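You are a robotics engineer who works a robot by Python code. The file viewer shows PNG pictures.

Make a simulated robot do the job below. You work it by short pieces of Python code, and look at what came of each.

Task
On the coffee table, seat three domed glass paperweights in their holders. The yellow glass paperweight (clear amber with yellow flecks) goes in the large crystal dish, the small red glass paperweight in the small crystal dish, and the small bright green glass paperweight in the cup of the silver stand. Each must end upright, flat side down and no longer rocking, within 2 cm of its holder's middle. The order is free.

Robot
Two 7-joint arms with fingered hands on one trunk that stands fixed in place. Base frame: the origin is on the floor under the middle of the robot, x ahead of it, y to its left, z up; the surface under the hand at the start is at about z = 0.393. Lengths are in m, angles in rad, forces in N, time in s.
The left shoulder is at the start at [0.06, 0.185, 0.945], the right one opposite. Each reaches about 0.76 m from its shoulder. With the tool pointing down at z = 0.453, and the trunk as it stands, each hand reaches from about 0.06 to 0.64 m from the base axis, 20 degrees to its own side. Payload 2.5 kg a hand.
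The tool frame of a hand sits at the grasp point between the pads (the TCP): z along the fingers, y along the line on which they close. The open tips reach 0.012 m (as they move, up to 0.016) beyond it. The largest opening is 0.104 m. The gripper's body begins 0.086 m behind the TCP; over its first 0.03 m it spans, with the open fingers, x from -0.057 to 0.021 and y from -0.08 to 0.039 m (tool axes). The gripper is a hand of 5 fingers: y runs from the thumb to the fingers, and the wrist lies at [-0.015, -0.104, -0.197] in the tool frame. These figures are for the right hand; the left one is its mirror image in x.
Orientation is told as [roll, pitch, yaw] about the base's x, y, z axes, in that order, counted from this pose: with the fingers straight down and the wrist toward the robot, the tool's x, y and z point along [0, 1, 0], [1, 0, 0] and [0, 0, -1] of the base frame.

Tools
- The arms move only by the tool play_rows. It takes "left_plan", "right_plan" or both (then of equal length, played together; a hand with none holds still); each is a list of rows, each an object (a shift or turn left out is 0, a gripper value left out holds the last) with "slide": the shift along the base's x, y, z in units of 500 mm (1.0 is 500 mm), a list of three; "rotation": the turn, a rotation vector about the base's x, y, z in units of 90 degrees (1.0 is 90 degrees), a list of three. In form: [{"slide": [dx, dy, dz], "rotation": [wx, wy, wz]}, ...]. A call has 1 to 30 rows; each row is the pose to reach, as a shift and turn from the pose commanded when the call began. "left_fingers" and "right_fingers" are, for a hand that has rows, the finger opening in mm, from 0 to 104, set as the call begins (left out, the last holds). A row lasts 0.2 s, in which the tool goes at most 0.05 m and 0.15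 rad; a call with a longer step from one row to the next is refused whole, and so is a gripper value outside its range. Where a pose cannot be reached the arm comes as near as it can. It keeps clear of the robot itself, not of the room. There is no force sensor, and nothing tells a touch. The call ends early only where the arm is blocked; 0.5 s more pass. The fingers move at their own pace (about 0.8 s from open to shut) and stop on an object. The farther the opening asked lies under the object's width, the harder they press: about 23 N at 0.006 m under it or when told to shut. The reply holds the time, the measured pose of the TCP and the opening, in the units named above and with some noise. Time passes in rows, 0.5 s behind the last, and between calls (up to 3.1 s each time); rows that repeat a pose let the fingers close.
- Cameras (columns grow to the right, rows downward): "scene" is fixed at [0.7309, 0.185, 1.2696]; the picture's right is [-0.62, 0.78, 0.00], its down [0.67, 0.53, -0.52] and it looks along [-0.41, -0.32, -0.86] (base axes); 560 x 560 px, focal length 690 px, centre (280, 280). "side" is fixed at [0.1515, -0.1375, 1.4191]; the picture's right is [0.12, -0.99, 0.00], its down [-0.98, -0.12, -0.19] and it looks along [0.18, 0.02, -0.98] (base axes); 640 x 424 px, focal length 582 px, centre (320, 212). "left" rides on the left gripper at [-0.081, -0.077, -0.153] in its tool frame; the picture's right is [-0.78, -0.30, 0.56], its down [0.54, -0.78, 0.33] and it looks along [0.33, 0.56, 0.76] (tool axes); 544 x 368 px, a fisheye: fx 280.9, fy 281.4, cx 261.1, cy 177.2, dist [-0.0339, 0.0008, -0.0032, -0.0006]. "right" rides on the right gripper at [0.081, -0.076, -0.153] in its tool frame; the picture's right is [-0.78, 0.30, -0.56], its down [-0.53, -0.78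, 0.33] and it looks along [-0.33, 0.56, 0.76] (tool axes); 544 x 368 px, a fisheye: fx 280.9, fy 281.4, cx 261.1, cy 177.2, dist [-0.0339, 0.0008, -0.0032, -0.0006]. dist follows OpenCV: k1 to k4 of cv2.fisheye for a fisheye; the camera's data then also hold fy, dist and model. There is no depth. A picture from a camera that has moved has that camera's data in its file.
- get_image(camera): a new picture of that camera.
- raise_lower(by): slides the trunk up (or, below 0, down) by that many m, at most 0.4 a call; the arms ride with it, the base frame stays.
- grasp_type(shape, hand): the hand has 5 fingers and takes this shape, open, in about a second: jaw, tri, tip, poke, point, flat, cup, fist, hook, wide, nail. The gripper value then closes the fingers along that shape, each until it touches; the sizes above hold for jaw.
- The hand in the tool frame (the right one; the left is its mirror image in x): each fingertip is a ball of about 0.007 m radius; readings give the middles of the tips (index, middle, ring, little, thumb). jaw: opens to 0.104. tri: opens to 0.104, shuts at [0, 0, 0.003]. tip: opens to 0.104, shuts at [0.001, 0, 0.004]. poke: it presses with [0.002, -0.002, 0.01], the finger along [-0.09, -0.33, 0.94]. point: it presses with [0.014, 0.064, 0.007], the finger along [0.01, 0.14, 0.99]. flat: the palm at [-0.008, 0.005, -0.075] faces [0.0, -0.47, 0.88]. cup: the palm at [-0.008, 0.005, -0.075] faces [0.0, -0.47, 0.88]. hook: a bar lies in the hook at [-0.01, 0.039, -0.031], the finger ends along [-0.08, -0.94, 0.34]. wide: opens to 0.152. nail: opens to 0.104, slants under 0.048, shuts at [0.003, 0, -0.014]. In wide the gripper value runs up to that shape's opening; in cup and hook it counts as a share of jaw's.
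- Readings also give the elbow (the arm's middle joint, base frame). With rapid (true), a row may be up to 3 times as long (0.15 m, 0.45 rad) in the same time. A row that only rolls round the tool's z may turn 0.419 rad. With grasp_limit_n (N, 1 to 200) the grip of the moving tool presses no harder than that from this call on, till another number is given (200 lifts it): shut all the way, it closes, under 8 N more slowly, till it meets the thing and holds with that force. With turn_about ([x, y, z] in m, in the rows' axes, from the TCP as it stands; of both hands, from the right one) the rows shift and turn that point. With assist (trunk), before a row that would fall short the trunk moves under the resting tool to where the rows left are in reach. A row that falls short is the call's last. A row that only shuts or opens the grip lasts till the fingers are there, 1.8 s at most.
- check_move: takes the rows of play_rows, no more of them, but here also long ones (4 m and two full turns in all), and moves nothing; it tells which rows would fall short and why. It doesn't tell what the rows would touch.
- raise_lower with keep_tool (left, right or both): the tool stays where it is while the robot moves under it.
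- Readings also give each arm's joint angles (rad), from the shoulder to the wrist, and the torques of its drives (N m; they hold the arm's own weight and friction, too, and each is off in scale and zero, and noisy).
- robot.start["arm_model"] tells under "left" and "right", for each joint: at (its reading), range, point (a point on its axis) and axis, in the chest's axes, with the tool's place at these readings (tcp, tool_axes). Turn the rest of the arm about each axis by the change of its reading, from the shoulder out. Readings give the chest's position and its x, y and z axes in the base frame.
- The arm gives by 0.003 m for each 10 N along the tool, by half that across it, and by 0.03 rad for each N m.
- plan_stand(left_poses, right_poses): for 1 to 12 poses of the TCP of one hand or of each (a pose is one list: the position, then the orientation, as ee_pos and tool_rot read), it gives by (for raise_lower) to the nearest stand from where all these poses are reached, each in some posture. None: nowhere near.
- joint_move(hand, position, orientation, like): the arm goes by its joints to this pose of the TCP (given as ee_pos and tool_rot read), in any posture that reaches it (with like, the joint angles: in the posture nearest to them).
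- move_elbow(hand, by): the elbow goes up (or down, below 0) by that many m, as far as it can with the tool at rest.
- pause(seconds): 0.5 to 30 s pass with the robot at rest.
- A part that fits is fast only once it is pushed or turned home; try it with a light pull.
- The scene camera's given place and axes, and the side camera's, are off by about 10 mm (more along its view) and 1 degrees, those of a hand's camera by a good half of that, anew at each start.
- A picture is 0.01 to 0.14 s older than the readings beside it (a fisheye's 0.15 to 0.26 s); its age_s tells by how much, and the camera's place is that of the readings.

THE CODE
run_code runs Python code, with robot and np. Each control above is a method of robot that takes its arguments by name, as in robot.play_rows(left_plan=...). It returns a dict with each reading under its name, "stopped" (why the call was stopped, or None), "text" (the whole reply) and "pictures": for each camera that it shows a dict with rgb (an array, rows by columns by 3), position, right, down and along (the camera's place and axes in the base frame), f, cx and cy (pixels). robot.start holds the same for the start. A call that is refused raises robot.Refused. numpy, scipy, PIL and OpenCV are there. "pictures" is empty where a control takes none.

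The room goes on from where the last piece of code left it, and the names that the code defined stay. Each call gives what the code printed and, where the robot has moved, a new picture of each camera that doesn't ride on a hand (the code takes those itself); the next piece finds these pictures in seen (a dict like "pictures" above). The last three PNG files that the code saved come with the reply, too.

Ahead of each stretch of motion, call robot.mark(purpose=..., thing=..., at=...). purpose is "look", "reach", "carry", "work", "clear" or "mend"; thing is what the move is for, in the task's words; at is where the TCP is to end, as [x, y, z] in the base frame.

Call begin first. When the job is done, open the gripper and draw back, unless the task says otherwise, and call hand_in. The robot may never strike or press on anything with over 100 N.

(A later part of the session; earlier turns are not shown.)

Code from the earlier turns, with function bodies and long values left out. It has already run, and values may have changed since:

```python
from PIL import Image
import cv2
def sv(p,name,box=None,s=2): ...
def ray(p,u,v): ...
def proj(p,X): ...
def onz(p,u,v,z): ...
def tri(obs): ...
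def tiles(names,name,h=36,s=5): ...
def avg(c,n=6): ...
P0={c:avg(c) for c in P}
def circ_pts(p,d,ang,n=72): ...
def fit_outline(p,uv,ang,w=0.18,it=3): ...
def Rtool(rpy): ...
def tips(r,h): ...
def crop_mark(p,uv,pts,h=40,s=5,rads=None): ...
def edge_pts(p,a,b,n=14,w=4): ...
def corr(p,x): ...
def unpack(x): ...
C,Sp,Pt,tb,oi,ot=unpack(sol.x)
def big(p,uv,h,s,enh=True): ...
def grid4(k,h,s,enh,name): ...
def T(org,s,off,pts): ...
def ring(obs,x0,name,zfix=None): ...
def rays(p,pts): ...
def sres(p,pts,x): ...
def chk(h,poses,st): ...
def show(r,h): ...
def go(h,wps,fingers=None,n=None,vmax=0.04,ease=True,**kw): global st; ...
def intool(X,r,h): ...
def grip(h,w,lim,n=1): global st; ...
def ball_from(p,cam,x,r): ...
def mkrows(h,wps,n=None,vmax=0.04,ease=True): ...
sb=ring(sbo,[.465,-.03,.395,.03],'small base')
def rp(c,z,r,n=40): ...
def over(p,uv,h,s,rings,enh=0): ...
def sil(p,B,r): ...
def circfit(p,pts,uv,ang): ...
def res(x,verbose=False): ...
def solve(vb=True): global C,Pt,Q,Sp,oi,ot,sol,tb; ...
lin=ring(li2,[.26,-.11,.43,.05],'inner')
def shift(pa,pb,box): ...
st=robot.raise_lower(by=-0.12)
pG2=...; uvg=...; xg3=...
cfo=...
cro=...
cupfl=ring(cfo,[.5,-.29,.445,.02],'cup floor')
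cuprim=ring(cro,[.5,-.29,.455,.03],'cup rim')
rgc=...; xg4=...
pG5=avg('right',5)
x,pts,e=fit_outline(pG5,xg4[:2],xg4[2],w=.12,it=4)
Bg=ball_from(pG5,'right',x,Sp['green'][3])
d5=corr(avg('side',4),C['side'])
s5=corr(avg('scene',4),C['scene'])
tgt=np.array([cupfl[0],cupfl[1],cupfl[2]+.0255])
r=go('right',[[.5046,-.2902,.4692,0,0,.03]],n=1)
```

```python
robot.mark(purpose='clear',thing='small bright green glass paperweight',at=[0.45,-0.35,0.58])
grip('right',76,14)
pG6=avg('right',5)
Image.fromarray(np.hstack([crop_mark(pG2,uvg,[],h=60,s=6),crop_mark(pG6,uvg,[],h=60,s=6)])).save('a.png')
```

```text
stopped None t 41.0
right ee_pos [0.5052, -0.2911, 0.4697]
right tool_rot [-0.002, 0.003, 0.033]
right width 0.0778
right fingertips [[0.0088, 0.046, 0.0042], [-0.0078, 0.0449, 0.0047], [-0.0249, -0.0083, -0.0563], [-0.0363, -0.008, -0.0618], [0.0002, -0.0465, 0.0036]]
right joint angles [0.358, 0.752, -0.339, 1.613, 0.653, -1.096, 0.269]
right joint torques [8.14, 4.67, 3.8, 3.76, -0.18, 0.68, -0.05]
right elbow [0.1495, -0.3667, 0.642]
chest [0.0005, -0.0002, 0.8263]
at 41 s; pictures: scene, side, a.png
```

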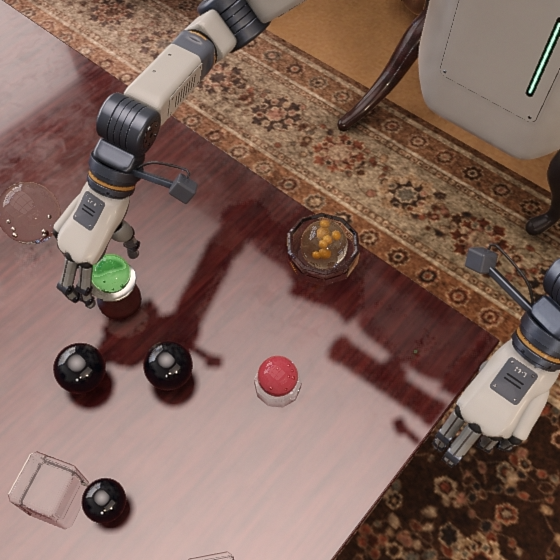

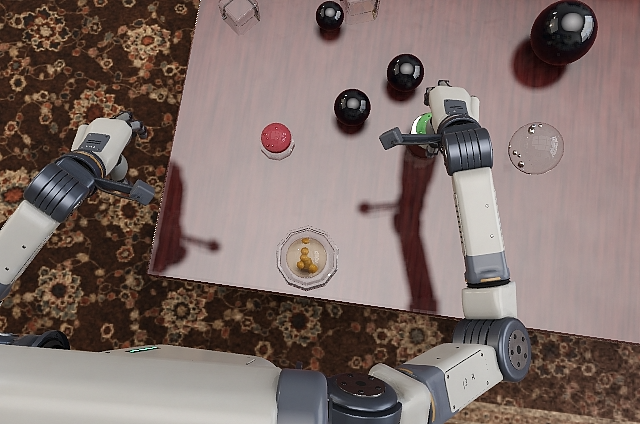

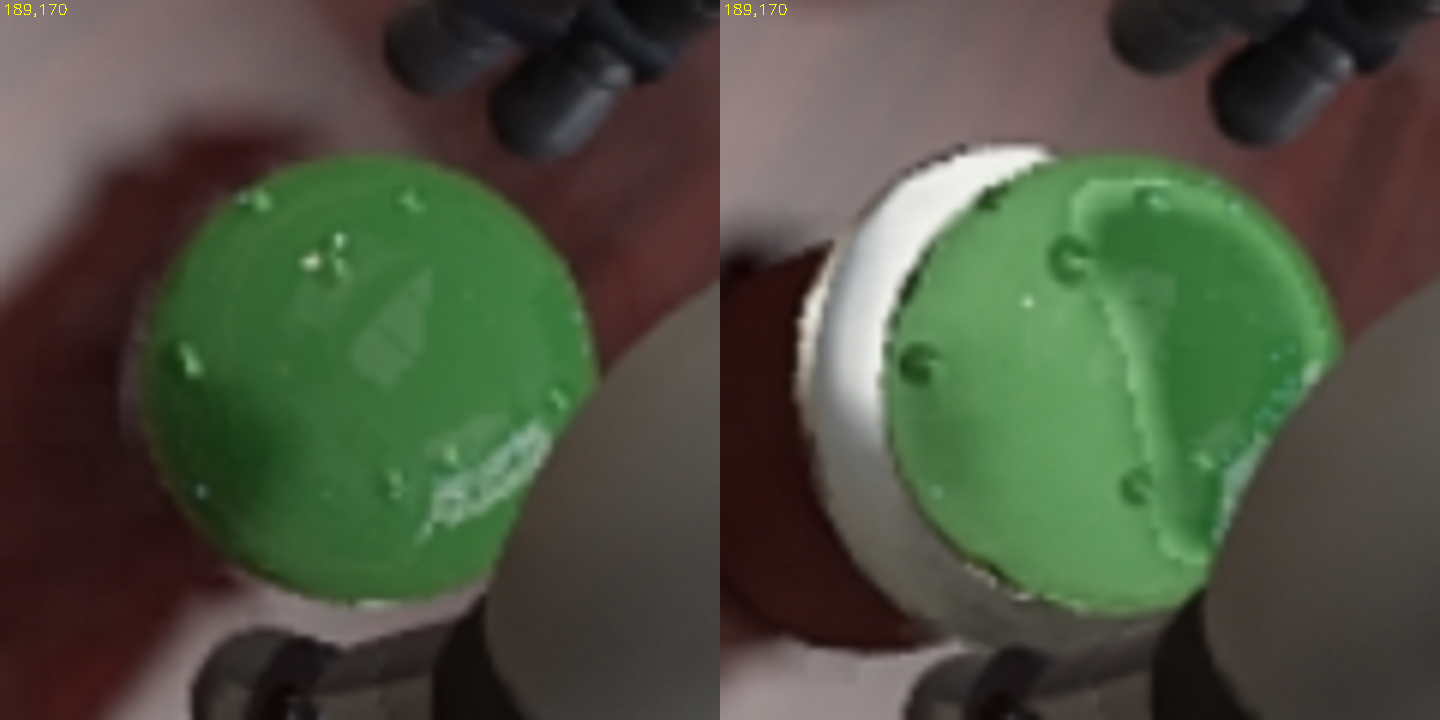

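```python
r=go('right',[[.5046,-.2905,.52,0,0,.03],[.485,-.32,.565,0,0,0],[.44,-.38,.58,0,0,0]],vmax=.04)
sF=avg('scene',6); dF=avg('side',6); lF=avg('left',4); rF=avg('right',4)
qs,qd=corr(sF,C['scene']),corr(dF,C['side'])
ims=[]
for k,X,rr_,h in [('yellow',np.array([.260,-.1058,.439]),.0349,lin),('red',Sp['red2'][:3],.027,sb),('green',tgt,.0272,cupfl)]:
    obs=[];row=[]
    for q in (qs,qd):
        x,pts,e=fit_outline(q,proj(q,X)[0],np.arcsin(rr_/np.linalg.norm(X-q['position'])),w=.12,it=4); obs.append((q,x[:2]))
        row.append(over(q,x[:2],40,6,[(sil(q,X,rr_),(0,255,255))]))
    Xf,e=tri(obs); print(k,Xf,e,'off mm',1000*np.linalg.norm(Xf[:2]-h[:2])); ims.append(np.vstack(row))
Image.fromarray(np.hstack(ims)).save('a.png')
Image.fromarray(np.hstack([np.clip(abs(sF['rgb'].astype(int)-P0['scene']['rgb'])*3,0,255).astype(np.uint8),np.pad(np.clip(abs(dF['rgb'].astype(int)-P0['side']['rgb'])*3,0,255).astype(np.uint8),((0,136),(0,0),(0,0)))])).save('b.png')
sv({'rgb':np.vstack([lF['rgb'],rF['rgb']])},'c.png',s=2)
```

```text
stopped None t 42.9
right ee_pos [0.4393, -0.379, 0.58]
right tool_rot [-0.005, -0.004, 0.003]
right width 0.0779
right fingertips [[0.0088, 0.046, 0.0042], [-0.0078, 0.0449, 0.0047], [-0.0252, -0.0076, -0.0547], [-0.0363, -0.008, -0.0618], [0.0002, -0.0465, 0.0036]]
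right joint angles [0.044, 1.112, 0.143, 1.864, 1.035, -1.232, 0.208]
right joint torques [6.35, 7.06, 4.27, 2.16, -0.16, 0.65, -0.06]
right elbow [0.0833, -0.4276, 0.7056]
chest [0.0005, -0.0002, 0.8263]
yellow [ 0.2598 -0.1042  0.4373] [array([-0., -0.]), array([-0.,  0.])] off mm 2.435307425035566
red [ 0.4631 -0.024   0.4366] [array([0.1, 0. ]), array([ 0., -0.])] off mm 0.3889806047791154
green [ 0.5043 -0.2903  0.4652] [array([-0.2, -0.1]), array([-0.1,  0.1])] off mm 0.931713203419488
at 43 s; pictures: scene, side, a.png, b.png, c.png
```

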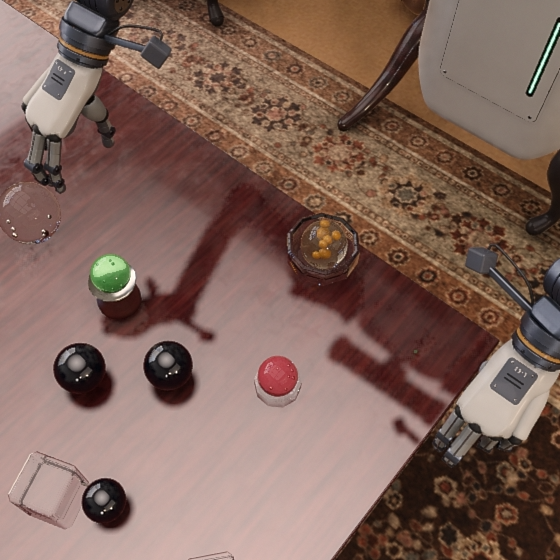

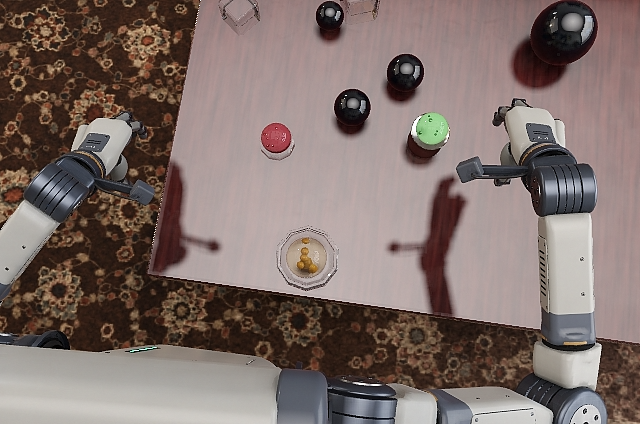

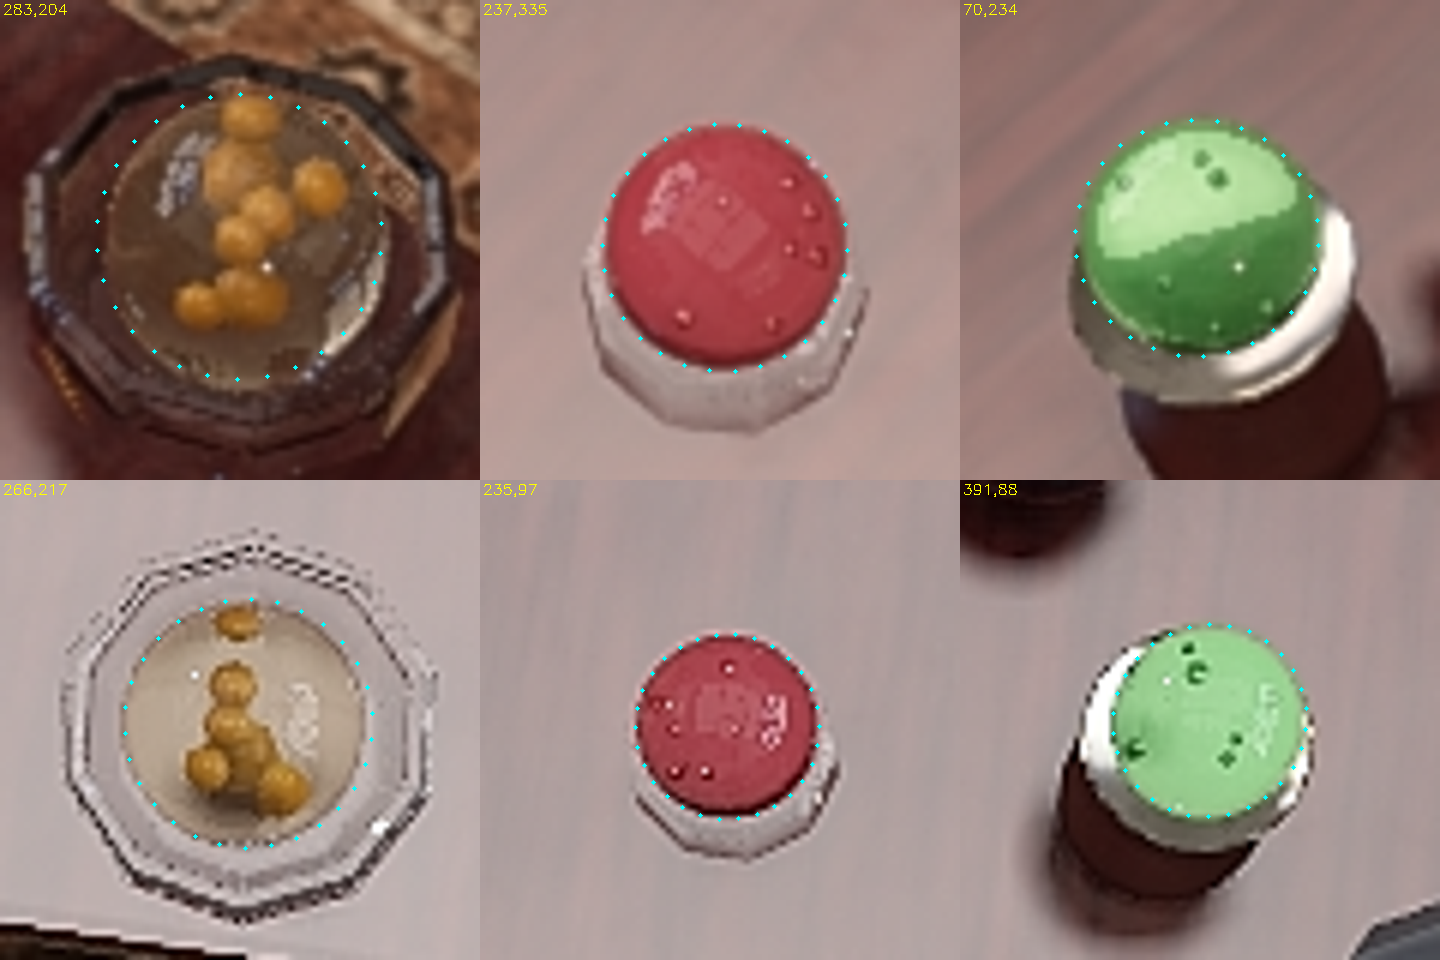

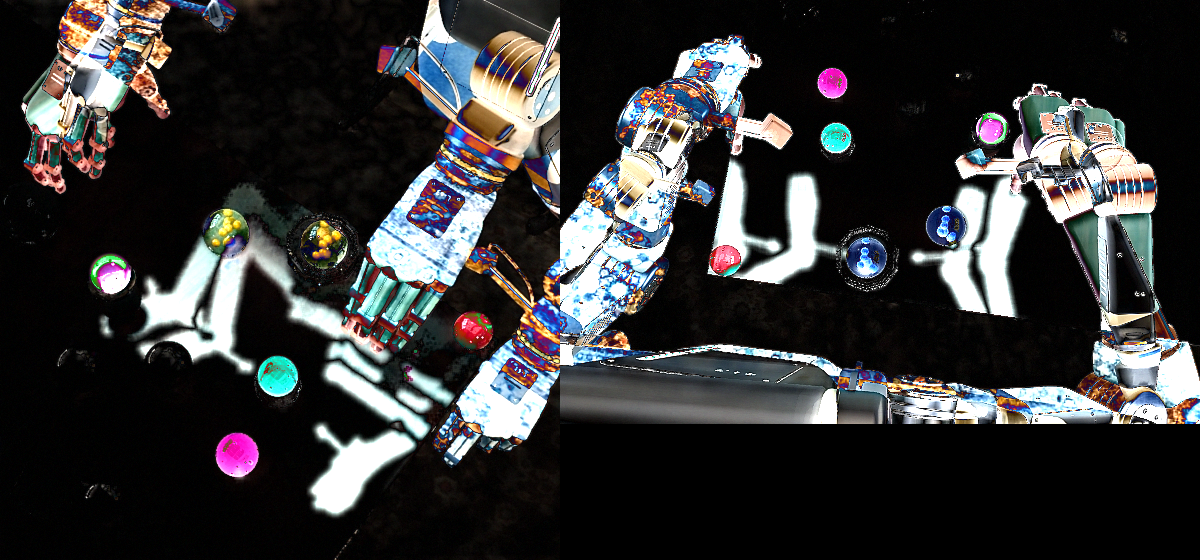

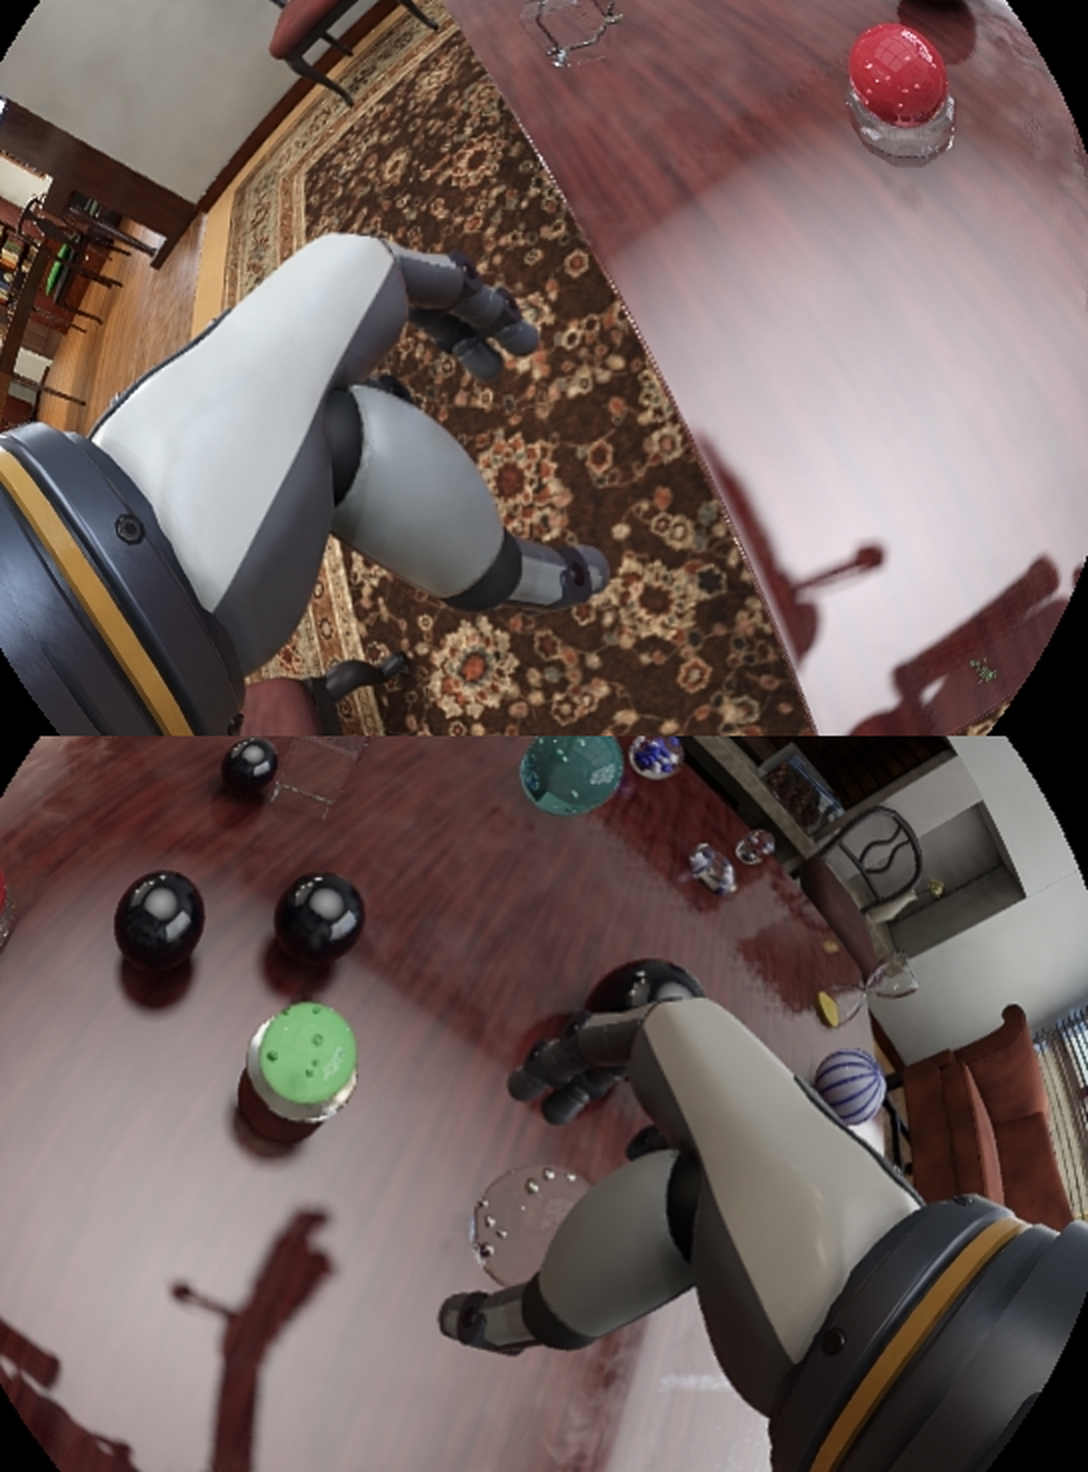

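```python
robot.pause(seconds=1.0)
s2=avg('scene',6); d2=avg('side',6); r2=avg('right',4)
for nm,a,b,uv_ in [('green/right',rF,r2,(154,158)),('green/side',dF,d2,(431,128)),('red/scene',sF,s2,(277,375)),('yellow/scene',sF,s2,(323,244))]:
    u,v=uv_; A=cv2.cvtColor(a['rgb'],cv2.COLOR_RGB2GRAY)[v-12:v+12,u-12:u+12].astype(float); Bq=cv2.cvtColor(b['rgb'],cv2.COLOR_RGB2GRAY)[v-12:v+12,u-12:u+12].astype(float)
    print(nm,abs(A-Bq).mean().round(2),abs(A-Bq).max())
Image.fromarray(np.hstack([crop_mark(rF,(154,160),[],h=35,s=8),crop_mark(r2,(154,160),[],h=35,s=8)])).save('a.png')
```

```text
green/right 10.19 73.0
green/side 0.76 32.0
red/scene 1.97 8.0
yellow/scene 2.83 10.0
at 44 s; pictures: scene, side, a.png
```

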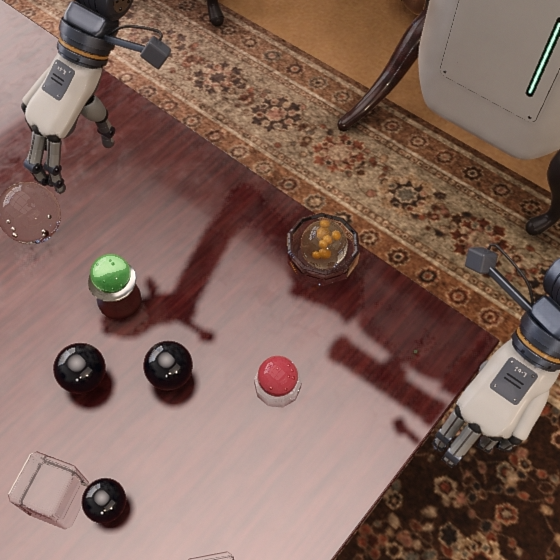

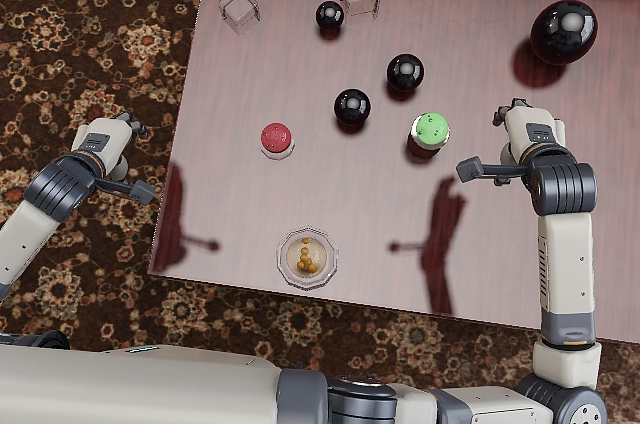

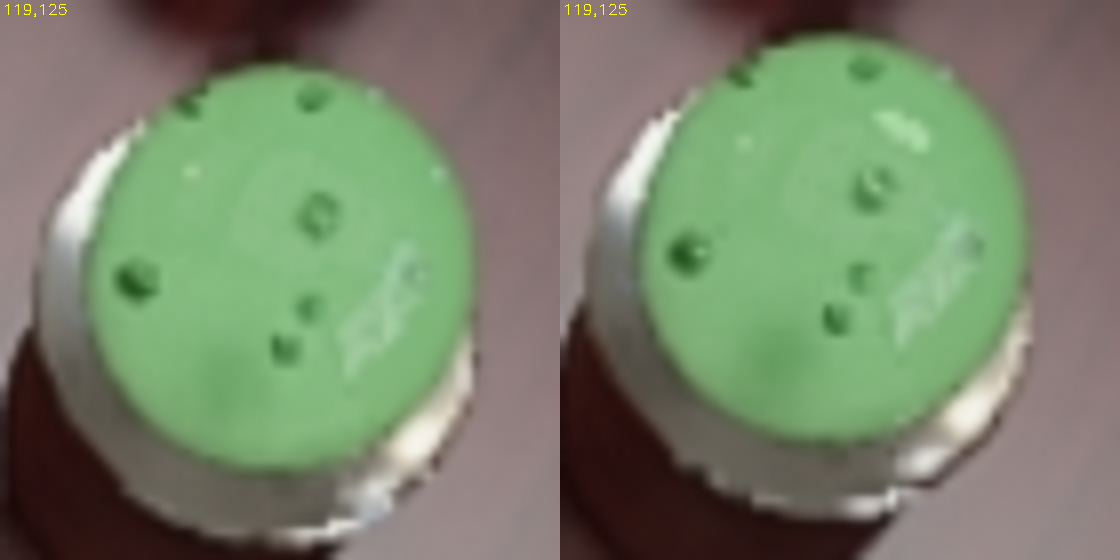

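Request:
hand_in()

```text
Handed in.
```

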